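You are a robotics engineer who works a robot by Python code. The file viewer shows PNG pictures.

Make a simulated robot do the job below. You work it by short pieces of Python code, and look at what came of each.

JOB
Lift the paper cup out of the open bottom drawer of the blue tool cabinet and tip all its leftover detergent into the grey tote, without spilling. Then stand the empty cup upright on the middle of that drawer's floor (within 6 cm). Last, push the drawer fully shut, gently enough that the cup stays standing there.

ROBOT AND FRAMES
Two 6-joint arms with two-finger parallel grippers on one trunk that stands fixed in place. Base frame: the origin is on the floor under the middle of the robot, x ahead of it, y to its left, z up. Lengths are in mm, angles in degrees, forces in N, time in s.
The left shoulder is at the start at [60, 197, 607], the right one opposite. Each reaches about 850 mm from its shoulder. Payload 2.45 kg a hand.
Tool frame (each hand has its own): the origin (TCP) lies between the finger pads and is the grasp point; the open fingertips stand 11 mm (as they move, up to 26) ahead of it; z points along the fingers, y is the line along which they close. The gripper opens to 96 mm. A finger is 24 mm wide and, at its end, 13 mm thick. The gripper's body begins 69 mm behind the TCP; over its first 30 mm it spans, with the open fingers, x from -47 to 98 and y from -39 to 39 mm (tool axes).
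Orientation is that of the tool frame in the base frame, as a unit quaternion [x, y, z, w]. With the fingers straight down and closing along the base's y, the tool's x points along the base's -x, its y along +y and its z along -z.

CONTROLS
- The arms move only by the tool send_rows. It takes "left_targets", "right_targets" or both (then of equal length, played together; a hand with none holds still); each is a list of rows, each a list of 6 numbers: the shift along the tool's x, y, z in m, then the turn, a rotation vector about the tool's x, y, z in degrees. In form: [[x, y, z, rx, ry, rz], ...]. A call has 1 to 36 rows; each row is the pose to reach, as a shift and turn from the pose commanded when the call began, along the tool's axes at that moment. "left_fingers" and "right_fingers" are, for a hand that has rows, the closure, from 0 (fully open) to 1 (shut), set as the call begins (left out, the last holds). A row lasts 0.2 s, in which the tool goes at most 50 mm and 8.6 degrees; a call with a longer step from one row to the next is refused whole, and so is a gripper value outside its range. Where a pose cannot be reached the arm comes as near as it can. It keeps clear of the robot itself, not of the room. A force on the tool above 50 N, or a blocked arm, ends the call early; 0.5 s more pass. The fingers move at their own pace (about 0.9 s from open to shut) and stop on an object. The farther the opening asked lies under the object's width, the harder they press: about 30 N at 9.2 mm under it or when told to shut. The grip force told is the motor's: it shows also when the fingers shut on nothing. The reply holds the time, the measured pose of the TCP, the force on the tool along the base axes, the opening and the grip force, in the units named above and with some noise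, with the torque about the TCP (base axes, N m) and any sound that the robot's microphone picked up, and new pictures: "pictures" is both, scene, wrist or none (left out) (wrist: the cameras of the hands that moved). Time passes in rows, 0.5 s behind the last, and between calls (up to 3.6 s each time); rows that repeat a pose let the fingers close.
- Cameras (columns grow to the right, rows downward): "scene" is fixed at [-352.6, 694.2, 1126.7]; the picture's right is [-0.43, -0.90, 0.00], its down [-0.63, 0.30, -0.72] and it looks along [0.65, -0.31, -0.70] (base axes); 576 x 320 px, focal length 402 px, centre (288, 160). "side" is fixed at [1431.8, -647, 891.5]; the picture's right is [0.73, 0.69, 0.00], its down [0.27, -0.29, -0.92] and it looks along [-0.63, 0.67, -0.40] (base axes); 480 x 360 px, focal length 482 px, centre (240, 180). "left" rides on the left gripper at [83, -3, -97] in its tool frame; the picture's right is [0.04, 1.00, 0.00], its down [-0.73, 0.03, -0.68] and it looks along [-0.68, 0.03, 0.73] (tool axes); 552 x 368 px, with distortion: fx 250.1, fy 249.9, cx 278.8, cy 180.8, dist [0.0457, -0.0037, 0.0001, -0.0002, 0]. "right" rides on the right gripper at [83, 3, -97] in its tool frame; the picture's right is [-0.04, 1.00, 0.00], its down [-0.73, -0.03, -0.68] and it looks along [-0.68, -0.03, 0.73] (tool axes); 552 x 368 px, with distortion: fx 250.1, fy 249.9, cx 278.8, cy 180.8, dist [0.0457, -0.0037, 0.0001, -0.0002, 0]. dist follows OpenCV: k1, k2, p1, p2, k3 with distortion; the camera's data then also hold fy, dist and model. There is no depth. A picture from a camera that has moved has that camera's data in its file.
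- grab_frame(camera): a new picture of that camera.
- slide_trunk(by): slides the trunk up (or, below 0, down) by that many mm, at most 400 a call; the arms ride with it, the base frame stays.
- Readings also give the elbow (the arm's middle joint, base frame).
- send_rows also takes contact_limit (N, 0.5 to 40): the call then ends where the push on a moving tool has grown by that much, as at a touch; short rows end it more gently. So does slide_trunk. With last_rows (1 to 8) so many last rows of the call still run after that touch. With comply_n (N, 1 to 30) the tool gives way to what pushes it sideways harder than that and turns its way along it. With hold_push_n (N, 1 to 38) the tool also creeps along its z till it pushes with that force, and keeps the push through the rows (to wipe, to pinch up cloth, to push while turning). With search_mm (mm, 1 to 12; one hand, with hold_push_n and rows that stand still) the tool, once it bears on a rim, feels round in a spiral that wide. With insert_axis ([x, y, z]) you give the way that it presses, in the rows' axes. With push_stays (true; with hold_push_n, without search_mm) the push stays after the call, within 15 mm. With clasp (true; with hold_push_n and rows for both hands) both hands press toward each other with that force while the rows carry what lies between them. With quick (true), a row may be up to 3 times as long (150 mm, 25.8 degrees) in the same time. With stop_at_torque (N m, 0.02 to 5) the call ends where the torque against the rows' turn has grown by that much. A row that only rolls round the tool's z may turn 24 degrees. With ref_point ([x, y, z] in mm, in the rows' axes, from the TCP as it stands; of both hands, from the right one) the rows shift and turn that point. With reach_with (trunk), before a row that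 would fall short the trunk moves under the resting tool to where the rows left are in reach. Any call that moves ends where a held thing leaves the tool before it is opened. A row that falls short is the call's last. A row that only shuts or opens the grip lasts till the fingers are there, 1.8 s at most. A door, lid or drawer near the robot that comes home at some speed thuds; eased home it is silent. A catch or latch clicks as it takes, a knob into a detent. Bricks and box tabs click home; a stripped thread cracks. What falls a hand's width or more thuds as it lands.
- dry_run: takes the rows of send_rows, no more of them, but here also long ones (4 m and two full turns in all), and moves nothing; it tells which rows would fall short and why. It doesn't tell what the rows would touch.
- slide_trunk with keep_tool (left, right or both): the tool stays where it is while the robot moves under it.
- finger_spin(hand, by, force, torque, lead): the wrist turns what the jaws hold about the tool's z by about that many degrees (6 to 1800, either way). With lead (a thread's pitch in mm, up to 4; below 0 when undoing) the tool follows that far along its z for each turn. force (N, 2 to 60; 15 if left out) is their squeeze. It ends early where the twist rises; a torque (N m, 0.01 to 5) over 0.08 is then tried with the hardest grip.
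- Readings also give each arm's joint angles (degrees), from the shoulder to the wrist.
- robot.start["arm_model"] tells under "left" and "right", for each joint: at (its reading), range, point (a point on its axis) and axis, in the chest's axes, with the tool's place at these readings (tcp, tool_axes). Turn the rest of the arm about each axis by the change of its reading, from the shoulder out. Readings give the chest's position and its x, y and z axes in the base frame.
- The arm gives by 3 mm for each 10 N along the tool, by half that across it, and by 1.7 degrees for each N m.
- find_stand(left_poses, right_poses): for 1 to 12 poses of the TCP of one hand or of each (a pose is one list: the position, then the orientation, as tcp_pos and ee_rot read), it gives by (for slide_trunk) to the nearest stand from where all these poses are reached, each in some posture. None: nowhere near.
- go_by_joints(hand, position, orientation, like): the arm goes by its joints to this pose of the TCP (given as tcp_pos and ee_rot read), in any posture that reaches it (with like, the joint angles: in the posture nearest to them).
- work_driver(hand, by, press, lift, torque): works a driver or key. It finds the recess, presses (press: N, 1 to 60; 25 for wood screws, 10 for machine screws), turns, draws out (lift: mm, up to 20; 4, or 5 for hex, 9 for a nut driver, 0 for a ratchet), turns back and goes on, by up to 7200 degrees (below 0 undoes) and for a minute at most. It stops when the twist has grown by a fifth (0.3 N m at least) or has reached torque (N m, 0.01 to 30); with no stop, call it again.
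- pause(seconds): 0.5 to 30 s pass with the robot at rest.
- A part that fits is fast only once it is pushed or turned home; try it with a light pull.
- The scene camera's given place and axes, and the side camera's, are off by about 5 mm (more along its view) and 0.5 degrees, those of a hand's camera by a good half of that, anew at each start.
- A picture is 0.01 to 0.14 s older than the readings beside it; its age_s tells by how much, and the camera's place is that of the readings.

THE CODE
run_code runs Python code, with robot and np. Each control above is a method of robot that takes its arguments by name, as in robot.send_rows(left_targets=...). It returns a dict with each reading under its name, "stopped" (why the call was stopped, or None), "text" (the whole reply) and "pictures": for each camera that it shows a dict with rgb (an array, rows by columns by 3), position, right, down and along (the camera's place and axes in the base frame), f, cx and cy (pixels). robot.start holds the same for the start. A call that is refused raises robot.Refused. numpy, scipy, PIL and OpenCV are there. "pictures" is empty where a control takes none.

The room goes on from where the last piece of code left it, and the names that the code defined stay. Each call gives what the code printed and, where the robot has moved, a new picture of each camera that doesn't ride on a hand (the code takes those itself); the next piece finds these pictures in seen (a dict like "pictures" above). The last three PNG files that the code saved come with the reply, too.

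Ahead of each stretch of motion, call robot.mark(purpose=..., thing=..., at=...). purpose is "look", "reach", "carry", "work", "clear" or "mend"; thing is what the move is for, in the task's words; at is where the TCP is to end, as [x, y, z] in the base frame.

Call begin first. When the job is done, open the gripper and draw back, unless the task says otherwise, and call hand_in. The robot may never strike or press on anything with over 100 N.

Request:
begin()

```text
The code runs in /workdir/runs/start0.
time_s: 0.0
left_tcp_pos: [301.8, 442.1, 596.1]
left_ee_rot: [0.0, 1.0, -0.001, 0.001]
left_wrist_force: [0.5, -0.3, 0.2]
left_torque: [0.02, 0.0, 0.0]
left_width: 95.9
left_gripper_force: 0.1
left_joint angles: [33.1, -5.1, 0.0, 112.8, -18.8, 62.3, -25.8]
left_elbow: [66.4, 315.2, 921.9]
right_tcp_pos: [436.1, 56.1, 637.5]
right_ee_rot: [0.001, 1.0, -0.001, 0.0]
right_wrist_force: [0.3, -0.1, -0.8]
right_torque: [0.0, -0.01, 0.0]
right_width: 96.1
right_gripper_force: 0.1
right_joint angles: [-41.0, 36.1, 0.0, 80.8, -15.4, 77.0, 46.3]
right_elbow: [228.8, -143.8, 891.1]
trunk travel left (down, up): [-82.0, 508.0]
chest position: [0.6, -0.2, 605.2]
chest axes: [[1.0, 0.0, -0.0004], [0.0, 1.0, 0.0], [0.0004, 0.0, 1.0]]
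at 0 s; pictures: scene, side
```

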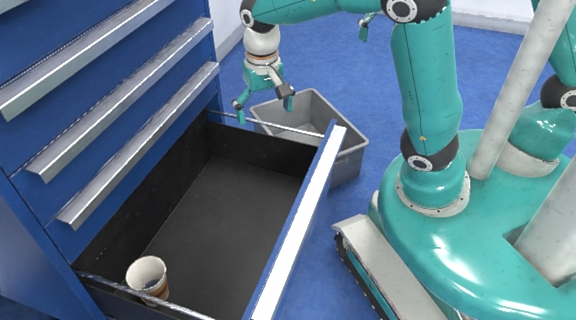

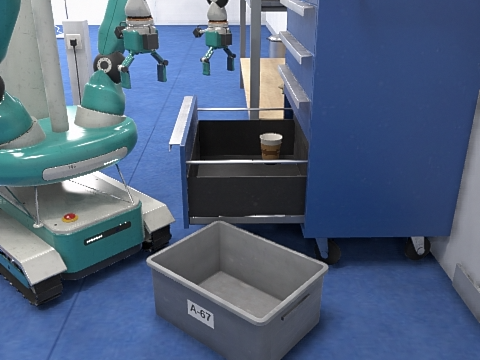

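```python
from PIL import Image
import cv2
print(robot.start.keys())
print(robot.start['arm_model'])
P={}
for c in ['scene','side','left','right']:
    r=robot.grab_frame(camera=c)
    p=r['pictures'][c]; P[c]=p
    print(c,{k:v for k,v in p.items() if k!='rgb'})
def save(p,name,s=2,crop=None):
    im=Image.fromarray(p['rgb'])
    if crop: im=im.crop(crop)
    im.resize((int(im.width*s),int(im.height*s)),Image.LANCZOS).save(name)
save(P['scene'],'scene.png',3);save(P['left'],'left.png',2.5);save(P['right'],'right.png',2.5);save(P['side'],'side.png',3)
```

```text
dict_keys(['stopped', 'text', 'time_s', 'left_tcp_pos', 'left_ee_rot', 'left_wrist_force', 'left_torque', 'left_width', 'left_gripper_force', 'left_joint angles', 'left_elbow', 'right_tcp_pos', 'right_ee_rot', 'right_wrist_force', 'right_torque', 'right_width', 'right_gripper_force', 'right_joint angles', 'right_elbow', 'trunk travel left (down, up)', 'chest position', 'chest axes', 'pictures', 'arm_model'])
{'left': {'at': [33.13, -5.12, 0.0, 112.82, -18.81, 62.3, -25.81], 'range': [[-129.0, 129.0], [-84.0, 118.0], [0.0, 0.0], [2.0, 147.0], [-164.0, 164.0], [-115.0, 115.0], [-172.0, 172.0]], 'point': [[59.8, 143.0, -147.0], [59.7, 197.2, 1.5], [52.2, 226.9, 97.2], [64.2, 315.4, 316.7], [146.0, 367.6, 304.1], [300.8, 442.3, 214.2], [300.9, 442.2, 144.2]], 'axis': [[-0.0004, 0.3429, 0.9394], [-0.5464, 0.7867, -0.2874], [0.0, 0.0, 0.0], [-0.5464, 0.7867, -0.2874], [-0.798, -0.3848, 0.4637], [-0.4352, 0.9003, -0.0017], [-0.0018, 0.001, 1.0]], 'slides': [False, False, False, False, False, False, False], 'tcp': [301.2, 442.1, -7.4], 'tool_axes': [[-1.0, 0.0002, -0.0018], [0.0002, 1.0, -0.001], [0.0018, -0.001, -1.0]]}, 'right': {'at': [-41.01, 36.15, 0.0, 80.77, -15.4, 77.01, 46.33], 'range': [[-129.0, 129.0], [-84.0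, 118.0], [0.0, 0.0], [2.0, 147.0], [-164.0, 164.0], [-115.0, 115.0], [-172.0, 172.0]], 'point': [[59.8, -143.0, -147.0], [59.7, -197.2, 1.5], [104.4, -188.5, 91.0], [230.3, -143.4, 286.8], [303.8, -80.0, 299.6], [434.3, 56.7, 256.1], [434.3, 56.7, 186.1]], 'axis': [[0.0004, 0.3429, -0.9394], [-0.6563, 0.7088, 0.2585], [0.0, 0.0, 0.0], [-0.6563, 0.7088, 0.2585], [0.6729, 0.7049, -0.2244], [-0.7234, 0.6905, -0.0002], [0.0004, 0.0001, -1.0]], 'slides': [False, False, False, False, False, False, False], 'tcp': [434.4, 56.8, 34.5], 'tool_axes': [[-1.0, 0.0, -0.0004], [0.0, 1.0, 0.0001], [0.0004, 0.0001, -1.0]]}}
scene {'position': array([-352.6,  694.2, 1126.7]), 'right': array([-0.4277, -0.9039,  0.    ]), 'down': array([-0.6296,  0.2979, -0.7175]), 'along': array([ 0.6486, -0.3069, -0.6965]), 'f': 401.5, 'cx': 288.0, 'cy': 160.0, 'age_s': 0.023}
side {'position': array([1431.8, -647. ,  891.5]), 'right': array([0.7252, 0.6886, 0.    ]), 'down': array([ 0.2738, -0.2884, -0.9175]), 'along': array([-0.6318,  0.6654, -0.3977]), 'f': 482.0, 'cx': 240.0, 'cy': 180.0, 'age_s': 0.046}
left {'position': array([219.7, 439.3, 693.9]), 'right': array([-4.090e-02,  9.992e-01, -5.000e-04]), 'down': array([0.7339, 0.0304, 0.6786]), 'along': array([ 0.6781,  0.0273, -0.7345]), 'f': 250.1, 'cx': 278.8, 'cy': 180.8, 'fy': 249.9, 'dist': array([ 0.0457, -0.0037,  0.0001, -0.0002,  0.    ]), 'model': 'radial', 'age_s': 0.03}
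right {'position': array([354.3,  60.3, 735.1]), 'right': array([ 4.160e-02,  9.991e-01, -2.000e-04]), 'down': array([ 0.7346, -0.0304,  0.6779]), 'along': array([ 0.6773, -0.0284, -0.7352]), 'f': 250.1, 'cx': 278.8, 'cy': 180.8, 'fy': 249.9, 'dist': array([ 0.0457, -0.0037,  0.0001, -0.0002,  0.    ]), 'model': 'radial', 'age_s': 0.023}
at 0 s; pictures: left.png, right.png, side.png
```

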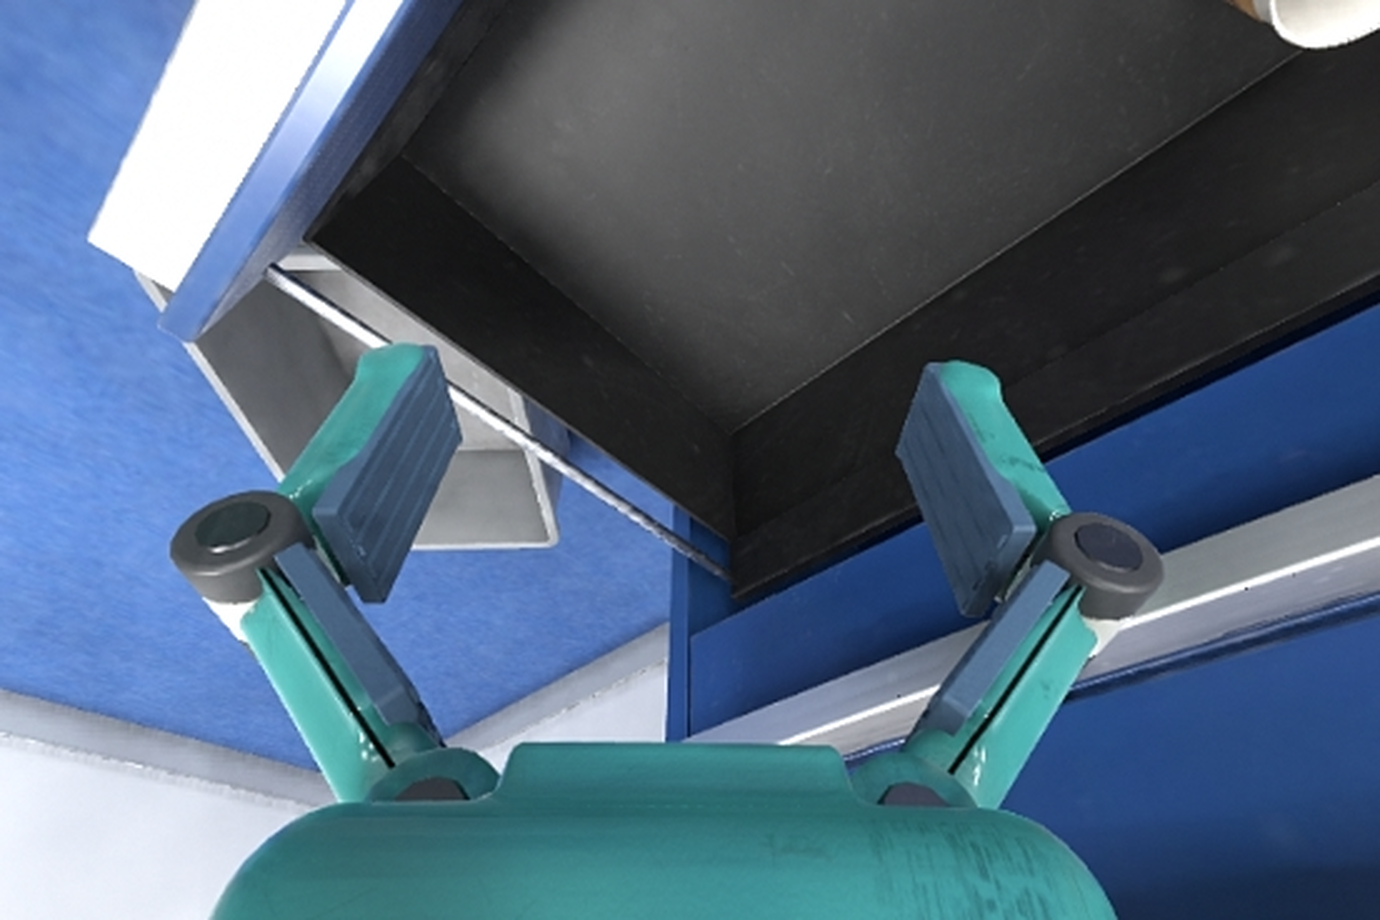

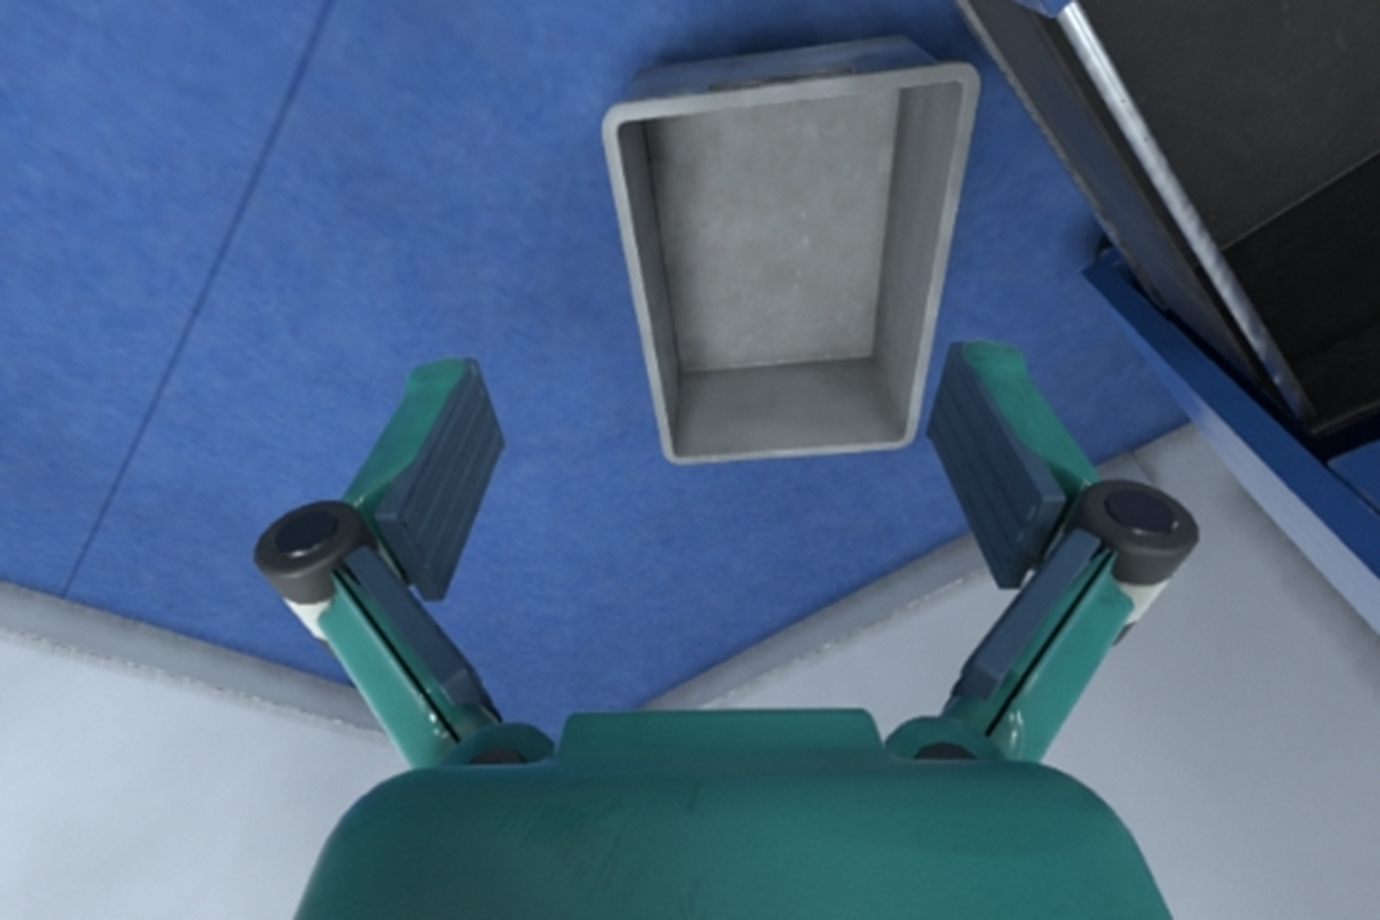

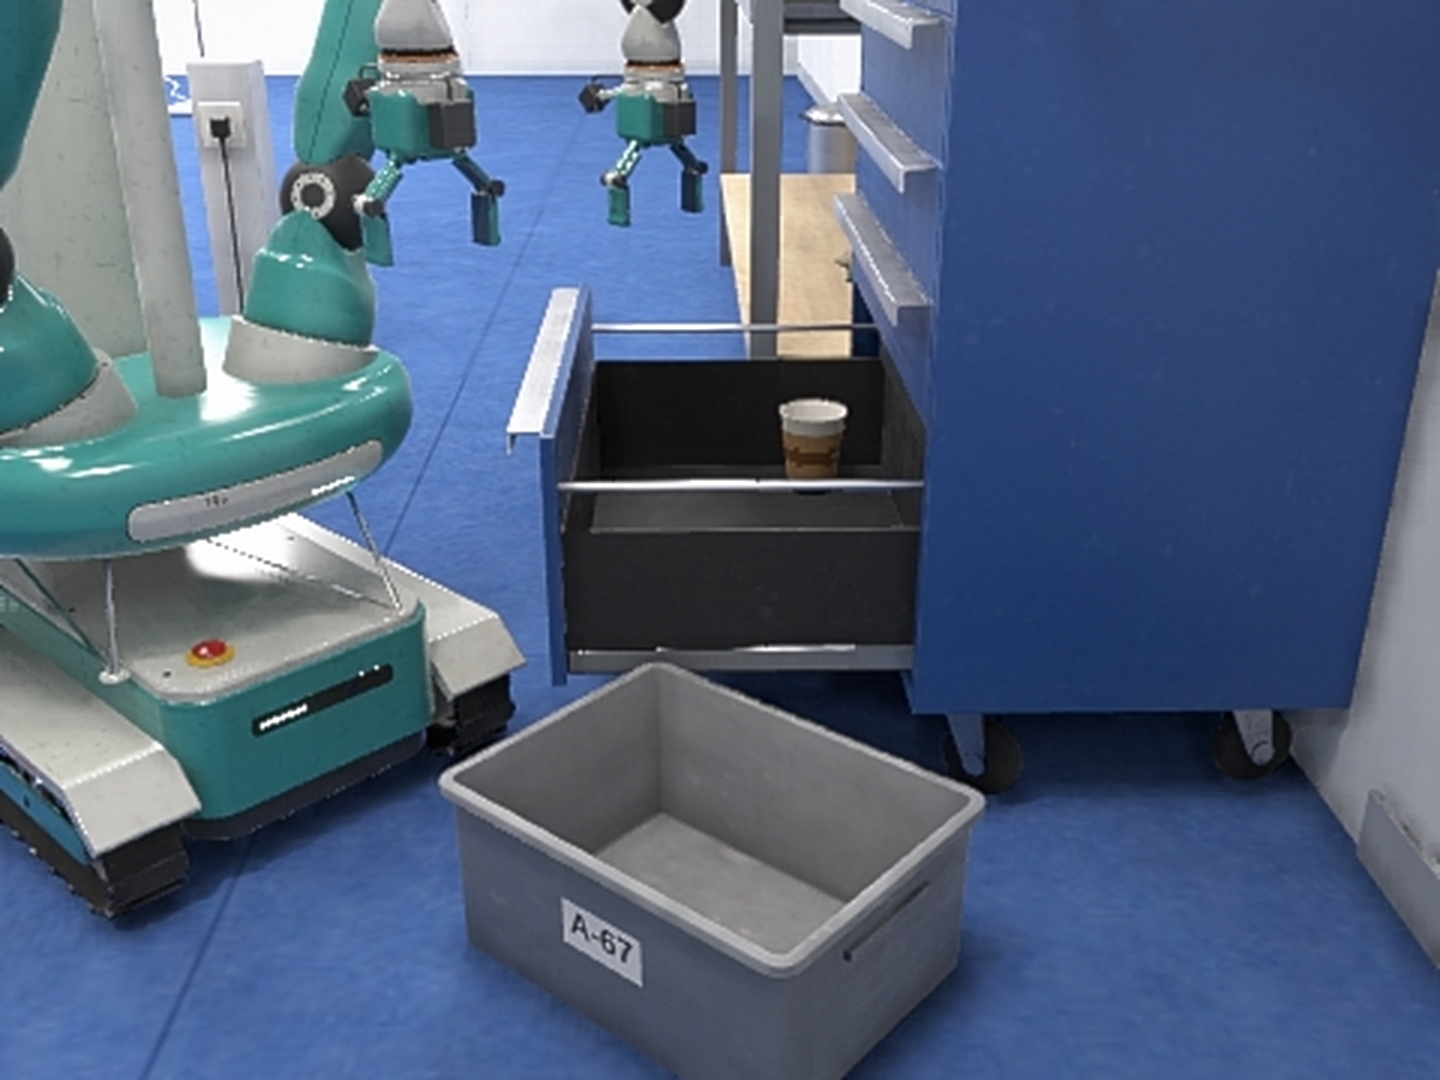

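View /workdir/runs/start0/scene.png

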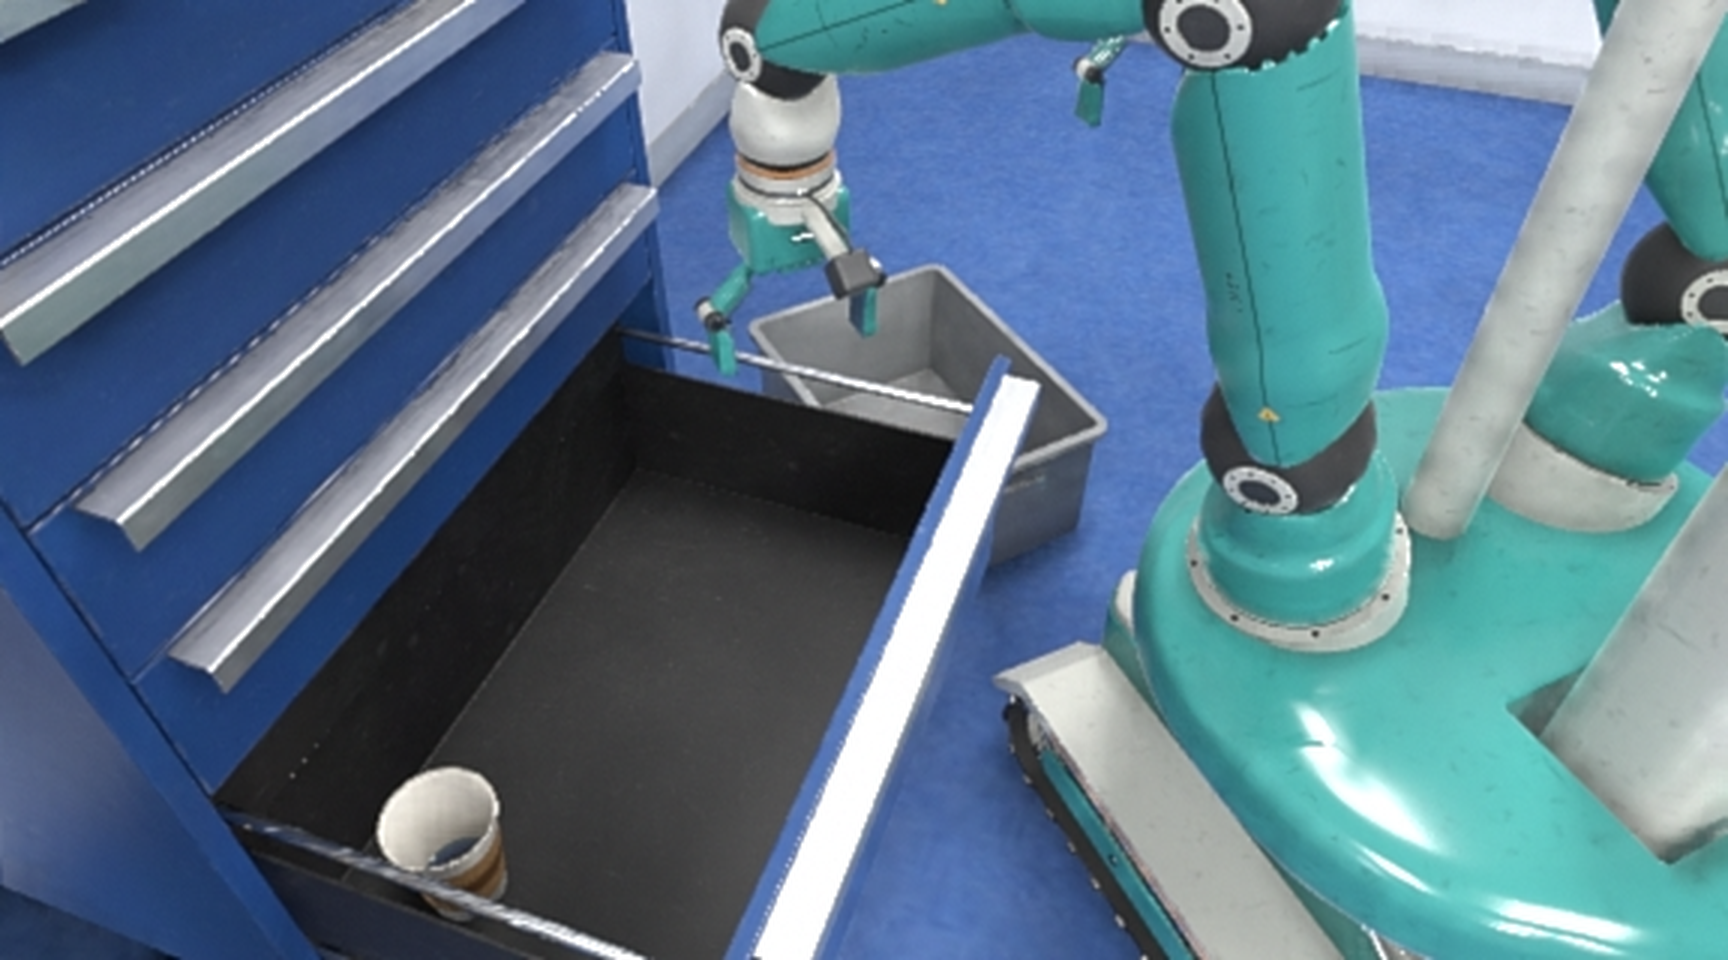

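```python
from scipy.spatial.transform import Rotation as Rot
np.set_printoptions(precision=1,suppress=True)
def ray(p,u,v):
    if 'dist' in p:
        K=np.array([[p['f'],0,p['cx']],[0,p['fy'],p['cy']],[0,0,1]])
        x,y=cv2.undistortPoints(np.array([[[u,v]]],float),K,np.array(p['dist']))[0,0]
    else:
        x=(u-p['cx'])/p['f'];y=(v-p['cy'])/p['f']
    d=np.array(p['along'])+x*np.array(p['right'])+y*np.array(p['down'])
    return np.array(p['position'],float),d/np.linalg.norm(d)
def proj(p,X):
    d=np.atleast_2d(X)-p['position']
    x=d@p['right']/(d@p['along']);y=d@p['down']/(d@p['along'])
    if 'dist' in p:
        k1,k2,p1,p2,k3=p['dist'];r2=x*x+y*y;g=1+k1*r2+k2*r2*r2
        x,y=x*g+2*p1*x*y+p2*(r2+2*x*x),y*g+p1*(r2+2*y*y)+2*p2*x*y
    return np.stack([p['cx']+p['f']*x,p['cy']+p.get('fy',p['f'])*y],-1)
def tri(*obs):
    A=np.zeros((3,3));b=np.zeros(3);rs=[]
    for p,u,v in obs:
        o,d=ray(p,u,v);M=np.eye(3)-np.outer(d,d);A+=M;b+=M@o;rs.append((o,M))
    X=np.linalg.solve(A,b)
    return X,[round(float(np.linalg.norm(M@(X-o))),1) for o,M in rs]
def onz(p,u,v,z):
    o,d=ray(p,u,v);return o+d*(z-o[2])/d[2]
S=lambda u,v:(P['scene'],u/3,v/3)
D=lambda u,v:(P['side'],u/3,v/3)
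L=lambda u,v:(P['left'],u/2.5,v/2.5)
R=lambda u,v:(P['right'],u/2.5,v/2.5)
print('cup rim',tri(S(438,820),D(813,410)))
print('floor back right',tri(S(636,470),L(735,432),R(1222,250)))
print('front top right', tri(S(1002,356),D(548,436),L(178,335)))
print('handle right outer',tri(S(1037,381),D(508,433),L(90,238)))
print('rod right front',tri(D(560,486),L(270,270)))
print('tote corners')
print(tri(S(1106,425),D(438,783),R(606,110)))
print(tri(S(935,265),D(780,975),R(668,463)))
print(tri(S(750,325),D(987,797),R(912,445),L(556,546)))
print(tri(D(655,662),R(977,64)))
save(P['scene'],'a.png',10,(100,235,200,320));save(P['side'],'b.png',10,(230,100,330,190));save(P['left'],'c.png',10,(470,0,552,50))
```

```text
cup rim (array([239.4, 787.9, 274.6]), [2.6, 2.6])
floor back right (array([628.1, 502.6, 208.4]), [7.7, 11.2, 5.9])
front top right (array([397.8, 197.6, 426.8]), [2.5, 1.8, 1.9])
handle right outer (array([353.6, 184.1, 423.4]), [1.3, 1.4, 2.2])
rod right front (array([393.9, 213.7, 369.8]), [1.1, 1.1])
tote corners
(array([492.1, -21.3, 178.4]), [1.6, 1.9, 3.2])
(array([881.4,   0.8, 175.9]), [2.1, 2.9, 4.0])
(array([860.7, 288.5, 182.4]), [6.3, 3.6, 4.9, 4.9])
(array([474.3, 265.3, 182.2]), [1.1, 1.1])
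at 0 s; pictures: a.png, b.png, c.png
```

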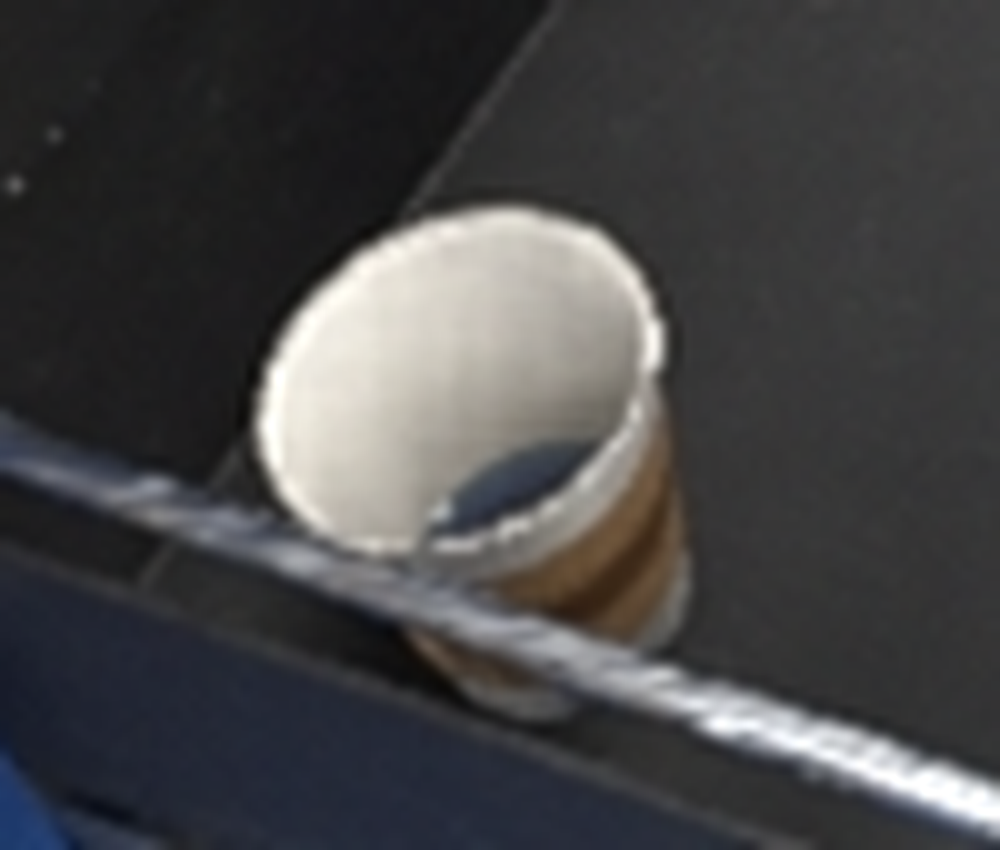

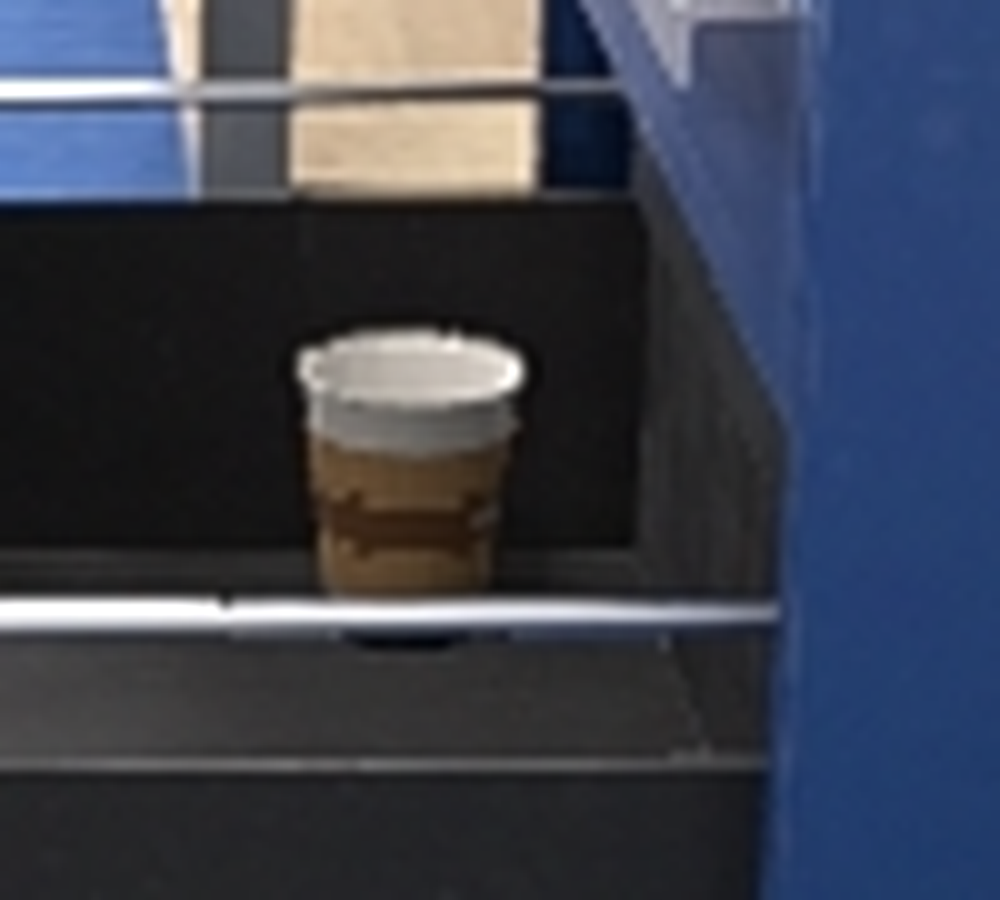

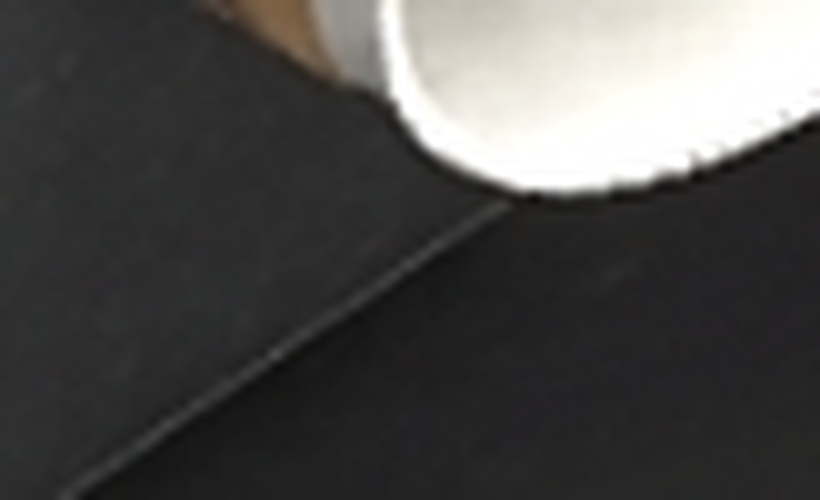

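```python
def avg(c,n=6):
    ps=[robot.grab_frame(camera=c)['pictures'][c] for i in range(n)]
    p=dict(ps[-1]);p['rgb']=np.mean([q['rgb'] for q in ps],0).round().astype(np.uint8)
    for k in ['position','right','down','along']: p[k]=np.mean([q[k] for q in ps],0)
    return p
for c in P: P[c]=avg(c)
def saveg(p,name,s=2,crop=None,g=0.55):
    q=dict(p);q['rgb']=(255*(p['rgb']/255.)**g).astype(np.uint8);save(q,name,s,crop)
saveg(P['scene'],'a.png',4,(0,0,400,320));saveg(P['side'],'b.png',7,(150,50,340,250));saveg(P['left'],'c.png',3)
```

```text
at 0 s; pictures: a.png, b.png, c.png
```

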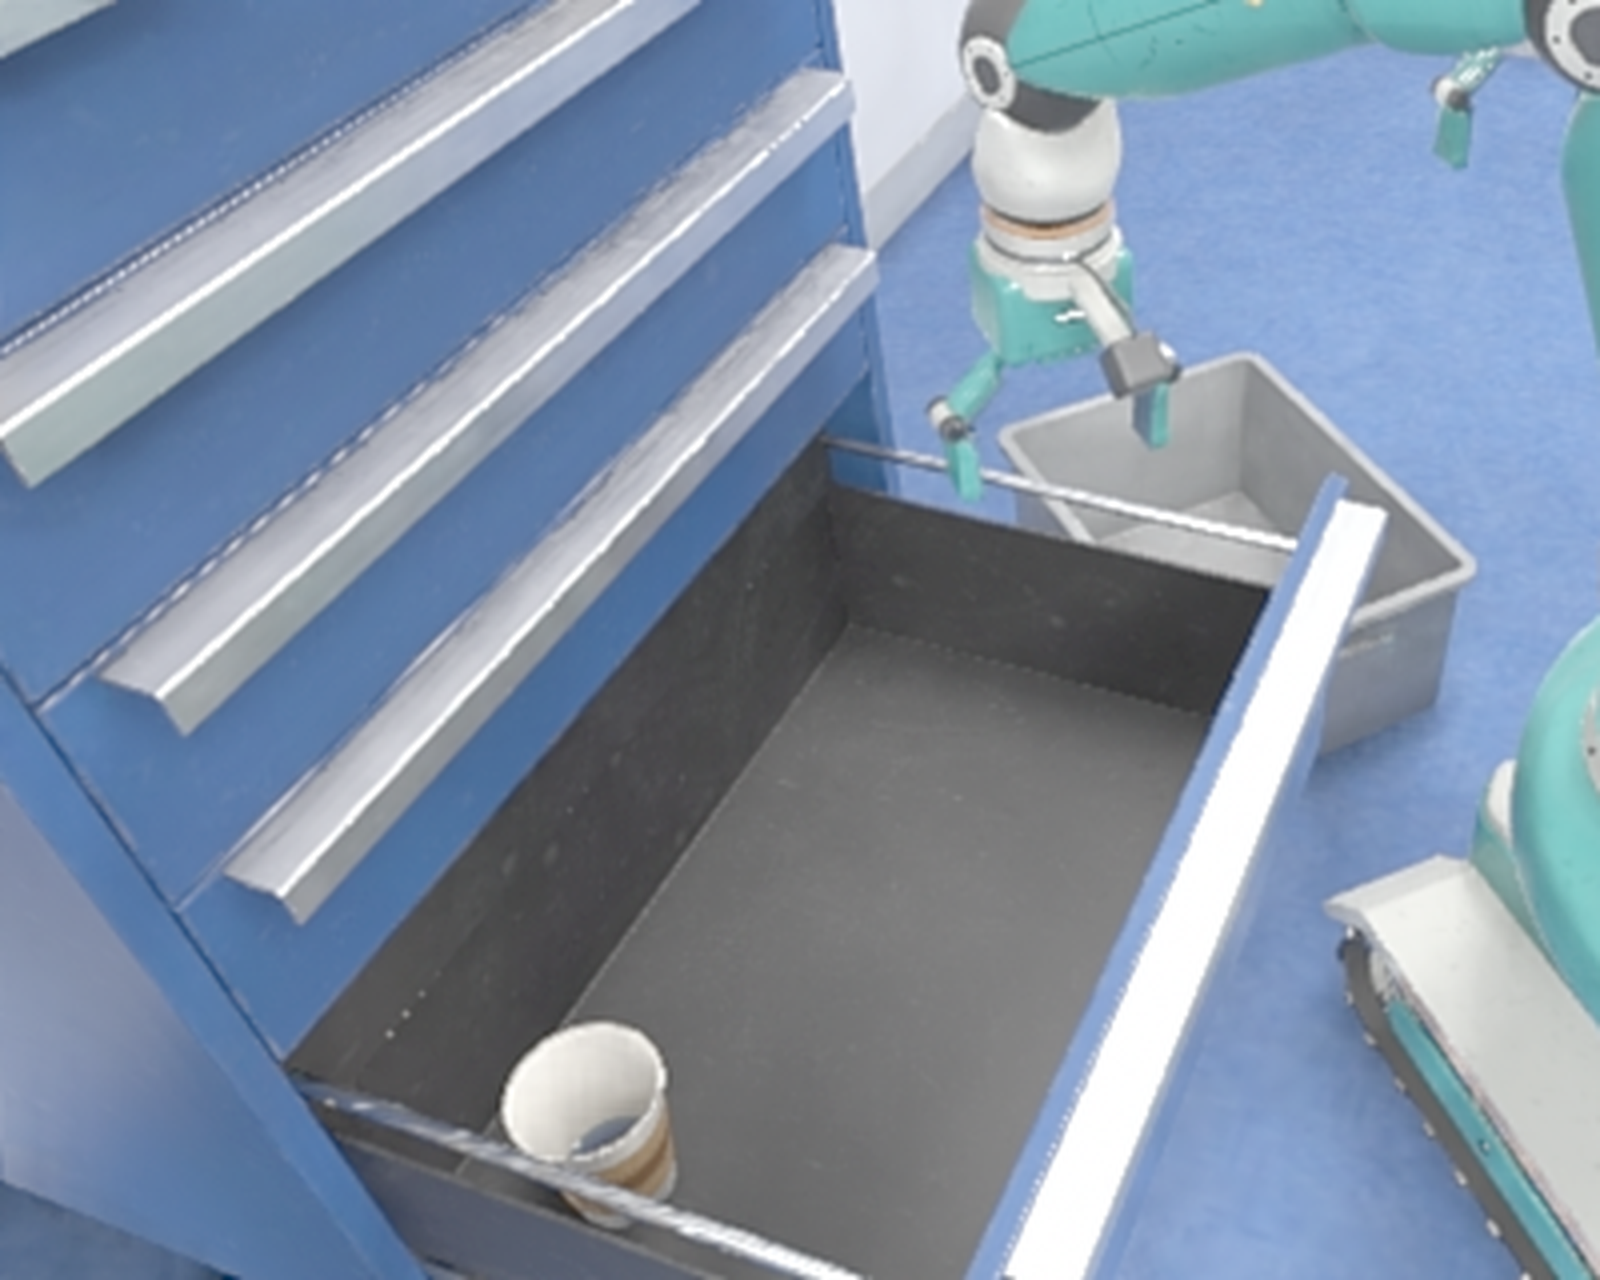

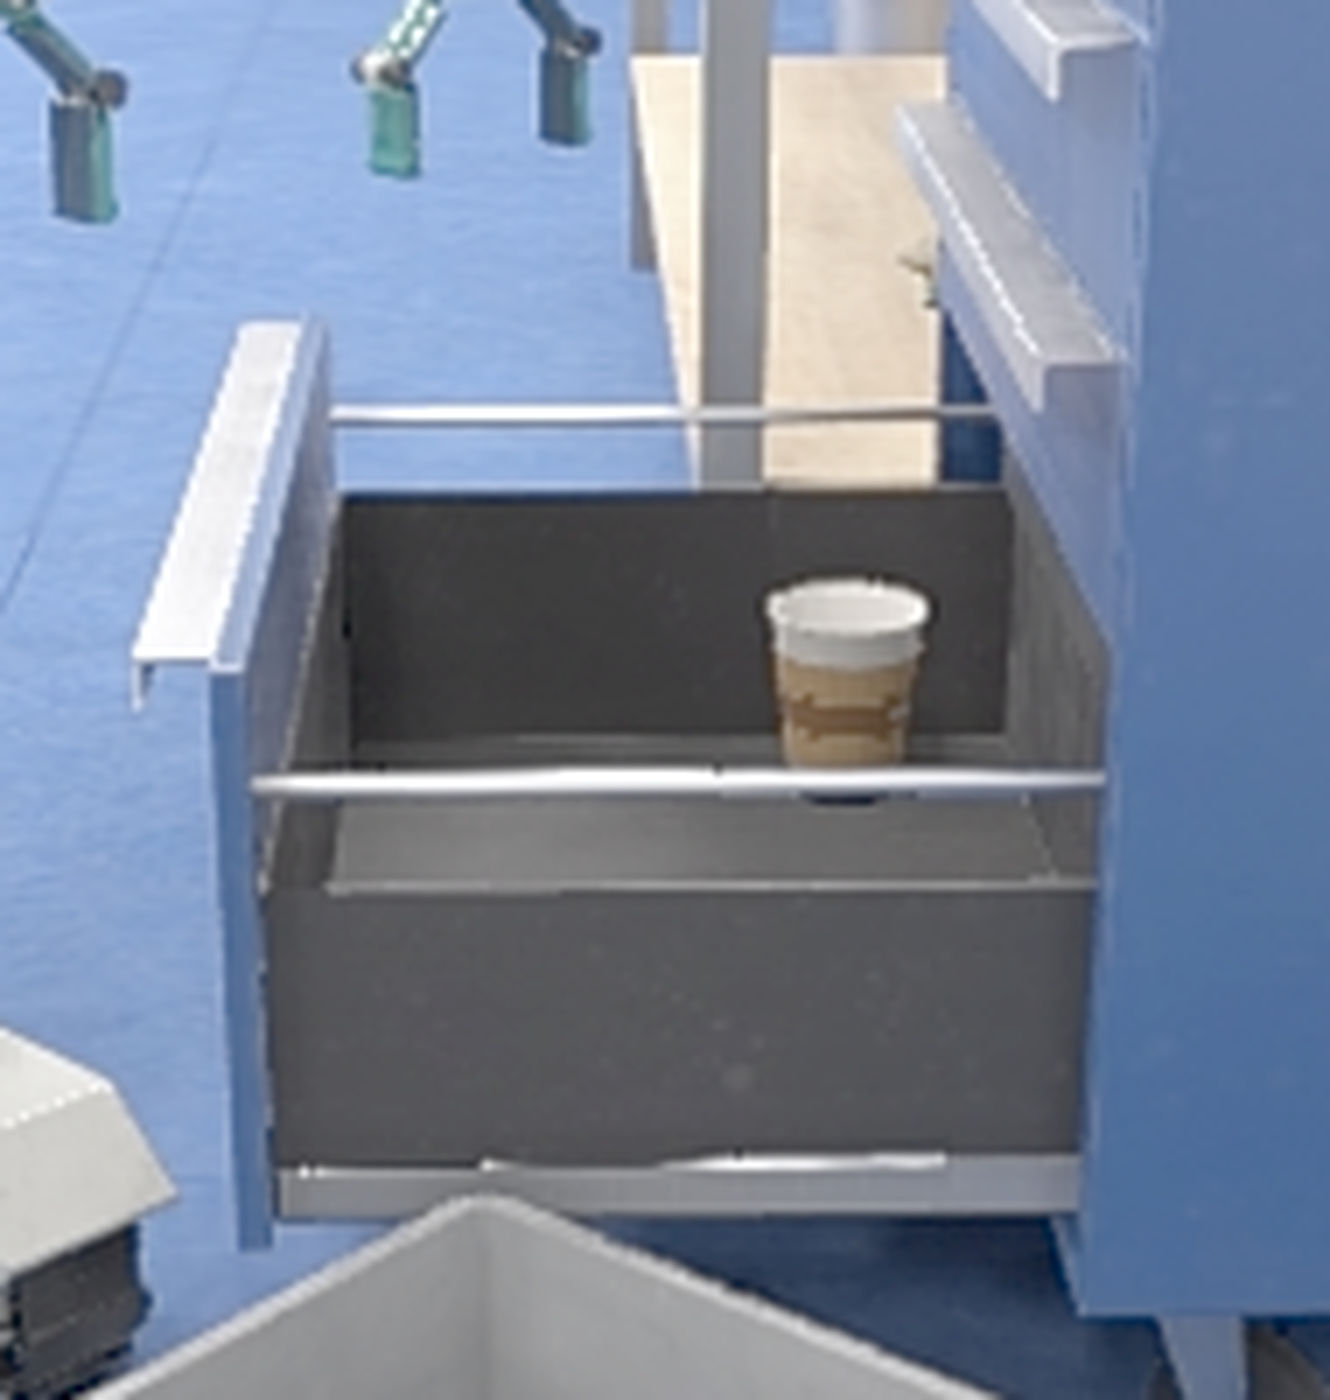

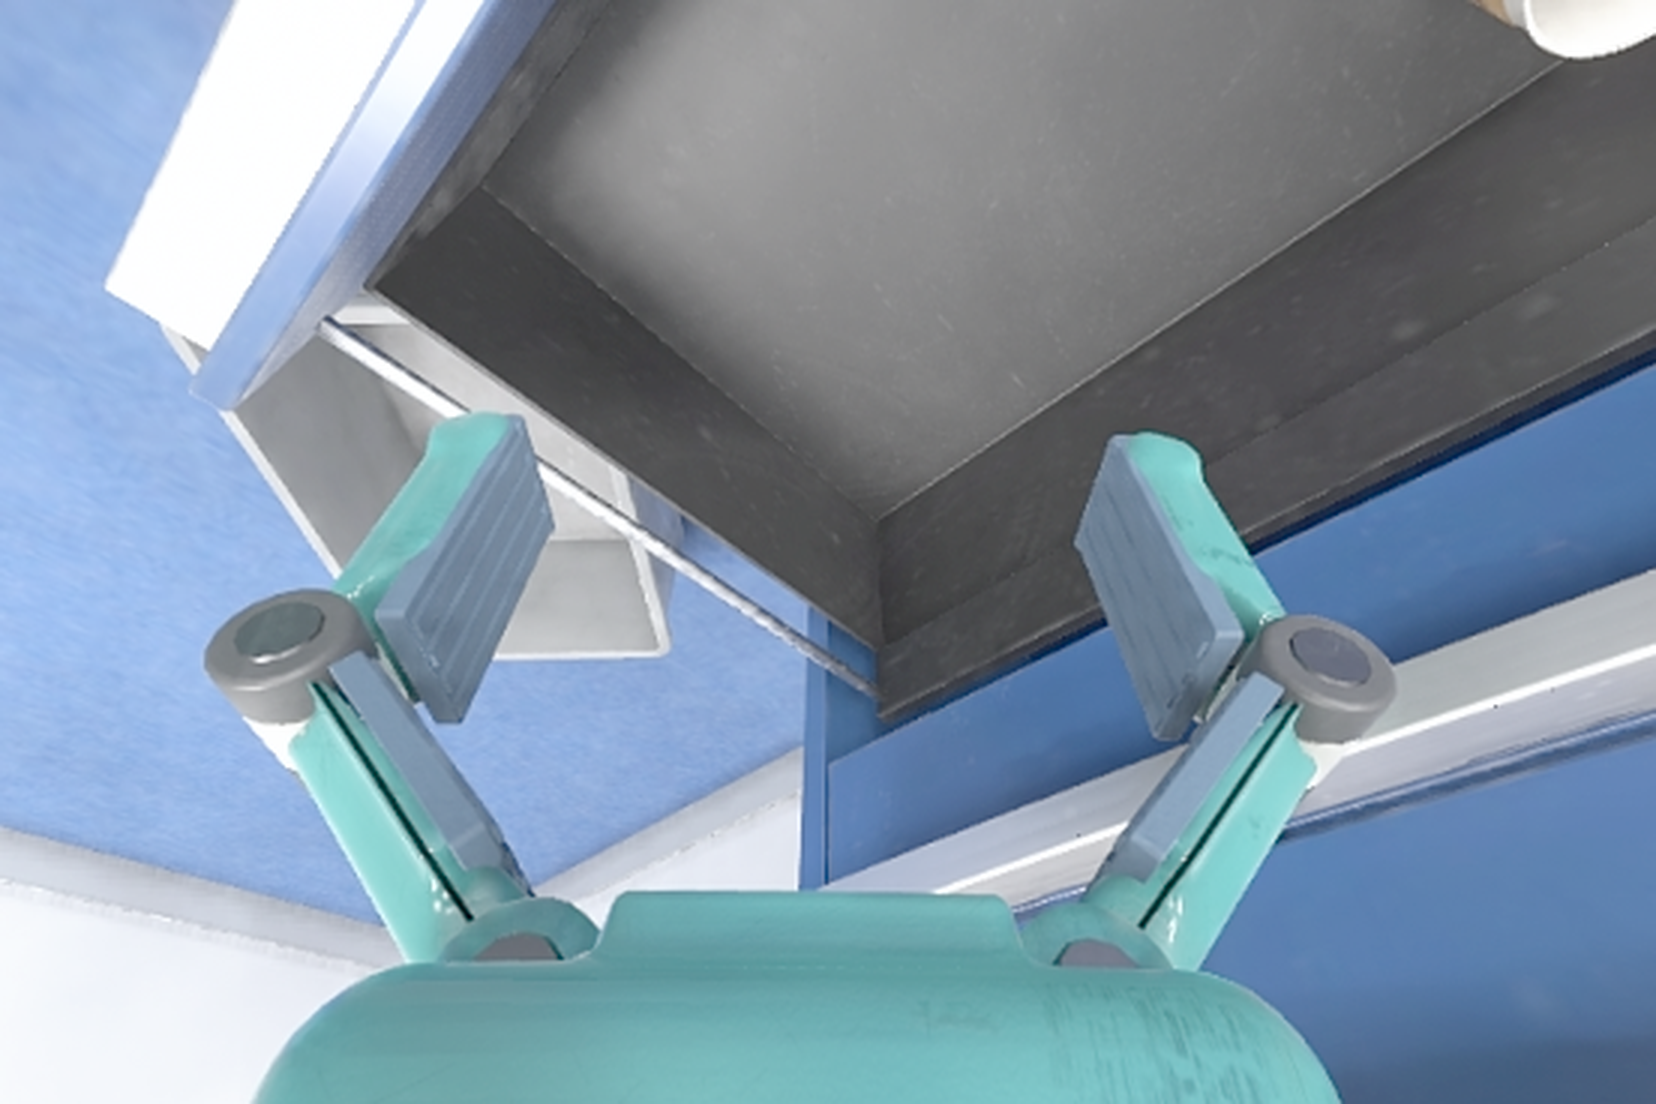

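```python
from scipy.optimize import least_squares
S4=lambda u,v:('scene',u/4,v/4); D7=lambda u,v:('side',150+u/7,50+v/7); L3=lambda u,v:('left',u/3,v/3)
S3=lambda u,v:('scene',u/3,v/3); D3=lambda u,v:('side',u/3,v/3); R25=lambda u,v:('right',u/2.5,v/2.5)
init=dict(ox=395,oy=218,oz=165,th=43,Dp=380,W=600,Hs=145,Hr=205,fo=-20,fi=-3,fb=-20,Hf=260,ho=-60,hb=5,Hh=255,h2o=330,h2i=370,H2=380,ca=280,cb=500,ch=110)
names=list(init)
def obs(q):
    g=type('g',(),q)
    return [((0,0,0),[L3(484,185)]),((g.Dp,0,0),[L3(879,519),S4(850,622)]),((0,g.W,0),[D7(355,738)]),((g.Dp,g.W,0),[D7(1003,733)]),
    ((0,0,g.Hs),[L3(372,288),D7(265,888)]),((g.Dp,0,g.Hs),[L3(882,646),S4(832,484)]),((0,g.W,g.Hs),[D7(343,493)]),((g.Dp,g.W,g.Hs),[D7(1012,487)]),
    ((g.fi,-1,g.Hr),[L3(325,322),D7(252,785)]),((g.fi,g.W+1,g.Hr),[D7(332,414)]),((g.Dp,-1,g.Hr),[L3(878,693),S4(826,441)]),
    ((g.fo,g.fb,g.Hf),[D7(212,668),L3(192,392),S4(1347,480)]),((g.fi,g.fb,g.Hf),[D7(242,668),L3(228,411),S4(1330,475)]),((g.fi,g.W-g.fb,g.Hf),[D7(326,316)]),
    ((g.ho,g.hb,g.Hh),[D7(135,657),L3(106,287),S4(1387,513)]),((g.ho,g.W-g.hb,g.Hh),[D7(240,324)]),
    ((g.h2o,g.hb,g.H2),[D7(1041,362),S4(876,255)]),((g.h2o,g.W-g.hb,g.H2),[D7(897,108),S4(280,896)]),
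    ((g.h2i,g.hb,g.H2),[D7(1118,360),S4(833,245)]),((g.h2i,g.W-g.hb,g.H2),[D7(955,106),S4(226,875)]),
    ((g.ca,g.cb,g.ch),[('scene',146.1,273.1),('side',271.3,136.8)])]
def frame(q):
    t=np.radians(q['th']);return np.array([q['ox'],q['oy'],q['oz']]),np.array([[np.cos(t),-np.sin(t),0],[np.sin(t),np.cos(t),0],[0,0,1]])
cams=['scene','side','left','right']
def adj(p,e):
    p=dict(p);Rm=Rot.from_rotvec(np.radians(e[3:])).as_matrix()
    p['position']=p['position']+e[:3]
    for k in['right','down','along']:p[k]=Rm@p[k]
    return p
lt=np.array(robot.start['left_tcp_pos']);rt=np.array(robot.start['right_tcp_pos'])
fixed=[(lt+[0,54,-11],[S4(970,494),D7(565,142)]),(lt+[0,-54,-11],[S4(1153,441),D7(395,174)]),(rt+[0,54,-11],[S4(1452,161),D7(85,217)]),(rt+[0,-54,-11],[D3(380,263)])]
def res(x):
    q=dict(zip(names,x));O,M=frame(q);E=x[len(names):].reshape(4,6)
    C={c:adj(P[c],E[i]) for i,c in enumerate(cams)};r=[]
    for X,os in obs(q):
        for c,u,v in os:r+=list((proj(C[c],O+M@np.array(X))[0]-[u,v])/0.6)
    for X,os in fixed:
        for c,u,v in os:r+=list((proj(C[c],X)[0]-[u,v])/0.8)
    r+=list((E/np.array([[5]*3+[.5]*3]*2+[[3]*3+[.3]*3]*2)).ravel())
    return np.array(r)
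sol=least_squares(res,np.r_[list(init.values()),np.zeros(24)])
Q=dict(zip(names,sol.x));print({k:round(v,1) for k,v in Q.items()});E=sol.x[len(names):].reshape(4,6);print(E.round(2).tolist());print(sol.fun)
O,M=frame(Q);C={c:adj(P[c],E[i]) for i,c in enumerate(cams)}
W_=lambda a,b,z:O+M@np.array([a,b,z]); toD=lambda X:M.T@(np.array(X)-O)
print('cup',W_(Q['ca'],Q['cb'],Q['ch']),'mid',W_(Q['Dp']/2,Q['W']/2,0),'shoulder',toD([60,197,607]),'tcp',toD(lt),toD(rt))
```

```text
{'ox': np.float64(398.9), 'oy': np.float64(213.8), 'oz': np.float64(162.7), 'th': np.float64(45.0), 'Dp': np.float64(396.6), 'W': np.float64(596.0), 'Hs': np.float64(155.4), 'Hr': np.float64(198.5), 'fo': np.float64(-18.2), 'fi': np.float64(-4.8), 'fb': np.float64(-16.7), 'Hf': np.float64(260.1), 'ho': np.float64(-53.7), 'hb': np.float64(6.8), 'Hh': np.float64(257.6), 'h2o': np.float64(323.6), 'h2i': np.float64(355.3), 'H2': np.float64(381.5), 'ca': np.float64(294.5), 'cb': np.float64(513.4), 'ch': np.float64(107.9)}
[[4.48, 1.26, -0.26, -0.27, 0.03, 0.14], [2.63, -0.4, -5.01, 0.0, -0.02, 0.11], [0.53, 4.83, -1.24, -0.2, -0.12, -0.21], [0.0, 0.0, 0.0, 0.0, 0.0, 0.0]]
[-1.7 -0.2 -2.6 -0.5  1.7  0.7 -1.  -0.1 -1.2 -0.2  1.9 -0.9  0.9 -0.8
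 -0.6  1.3 -0.8 -0.3 -0.1 -0.3 -0.6  0.1 -1.8 -1.   0.2  1.8 -0.   1.5
  2.3  0.9 -1.2 -0.7 -0.2  0.   0.3 -0.3  0.3 -0.4  0.3 -0.1  1.1  0.8
 -0.3 -0.   0.9 -1.3 -0.8 -0.3  0.2  0.1  0.7 -0.1  0.7  0.2  0.  -0.3
 -0.2 -0.1  0.9 -0.6  0.8 -0.3  0.1  0.1  0.6  0.6  0.3 -0.2 -0.4  0.4
 -0.2 -0.1 -0.3  0.1 -0.6 -0.7 -0.1 -0.2 -0.8 -0.2  0.2 -0.1  0.   1.2
 -0.1  0.3 -0.2  0.4  0.9  0.3 -0.1 -0.5  0.1  0.3  0.5 -0.1 -1.   0.
 -0.   0.2  0.2  1.6 -0.4 -0.7 -0.4 -0.7  0.   0.   0.   0.   0.   0. ]
cup [243.6 784.9 270.6] mid [328.1 564.7 162.7] shoulder [-251.3  228.   444.3] tcp [ 93.  230.  433.4] [ -85.3 -137.8  474.8]
at 0 s; pictures: none, as the robot has not moved
```

```python
Rl=Rot.from_quat(robot.start['left_ee_rot']).as_matrix()
pt=dict(P['left']);pt['position']=Rl.T@(pt['position']-lt)
for k in['right','down','along']:pt[k]=Rl.T@pt[k]
print(pt['position'],pt['right'].round(4).tolist(),pt['down'].round(4).tolist(),pt['along'].round(4).tolist())
def onax(p,u,v,i,val):
    o,d=ray(p,u,v);return o+d*(val-o[i])/d[i]
for n,(u,v) in dict(tipnear=(1114,438),tipfar=(1075,543),basefar=(1155,738),basenear=(1213,632)).items(): print(n,onax(pt,u/3,v/3,1,48))
for n,(u,v) in dict(tipnear=(522,418),tipfar=(555,527),basefar=(461,722),basenear=(405,612)).items(): print(n,onax(pt,u/3,v/3,1,-48))
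for u,v in [(1255,672),(1128,880),(362,654),(478,850),(1328,656),(278,630),(810,895),(620,893),(1005,898)]: print((u,v),onax(pt,u/3,v/3,0,11))
# cup rim fit
rimS=[(100+u/10,235+v/10) for u,v in [(256,415),(280,345),(340,268),(420,220),(505,204),(590,226),(645,285),(667,345),(275,490),(320,535),(380,556)]]
rimD=[(230+u/10,100+v/10) for u,v in [(297,368),(528,368),(413,327),(413,409),(345,336),(485,336)]]
rimL=[(470+u/10-0.5,v/10-0.5) for u,v in [(380,20),(390,100),(430,153),(500,186),(570,196),(680,180),(750,152),(815,115)]]
for z in [265,270,275]:
  for c,pts in [('scene',rimS),('side',rimD),('left',rimL)]:
    X=np.array([onz(C[c],u,v,z) for u,v in pts])[:,:2]
    s=least_squares(lambda x:np.linalg.norm(X-x[:2],axis=1)-x[2],[240,785,45]);print(z,c,s.x,np.abs(s.fun).max().round(1))
saveg(P['side'],'a.png',24,(250,125,295,172),0.8);saveg(P['side'],'b.png',9,(105,0,245,95),0.8)
```

```text
[ 81.9  -3.  -98. ] [0.0409, 0.9992, -0.0016] [-0.7353, 0.029, -0.6772] [-0.6766, 0.0288, 0.7358]
tipnear [ 9.1 48.   9.9]
tipfar [-16.2  48.   10.6]
basefar [-13.   48.  -35.3]
basenear [ 10.1  48.  -34.7]
tipnear [ 16.  -48.   -0.3]
tipfar [ -6.6 -48.    0.1]
basefar [ -3.7 -48.  -41.2]
basenear [ 17.3 -48.  -41.2]
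(1255, 672) [ 11.   50.1 -41.6]
(1128, 880) [ 11.   27.5 -66.7]
(362, 654) [ 11.  -54.4 -42.1]
(478, 850) [ 11.  -33.6 -64.8]
(1328, 656) [ 11.   60.1 -38.8]
(278, 630) [ 11.  -65.3 -38.8]
(810, 895) [ 11.   -2.5 -68.7]
(620, 893) [ 11.  -19.7 -68.7]
(1005, 898) [ 11.   15.5 -68.7]
265 scene [248.8 785.   46.9] 1.2
265 side [232.1 800.7  50.2] 3.9
265 left [245.9 792.2  46.1] 0.5
270 scene [245.3 784.5  46.6] 1.2
270 side [241.8 789.1  49.8] 3.9
270 left [245.6 788.2  45.6] 0.5
275 scene [241.9 784.   46.3] 1.2
275 side [251.5 777.4  49.4] 3.8
275 left [245.3 784.1  45.1] 0.5
at 0 s; pictures: a.png, b.png
```

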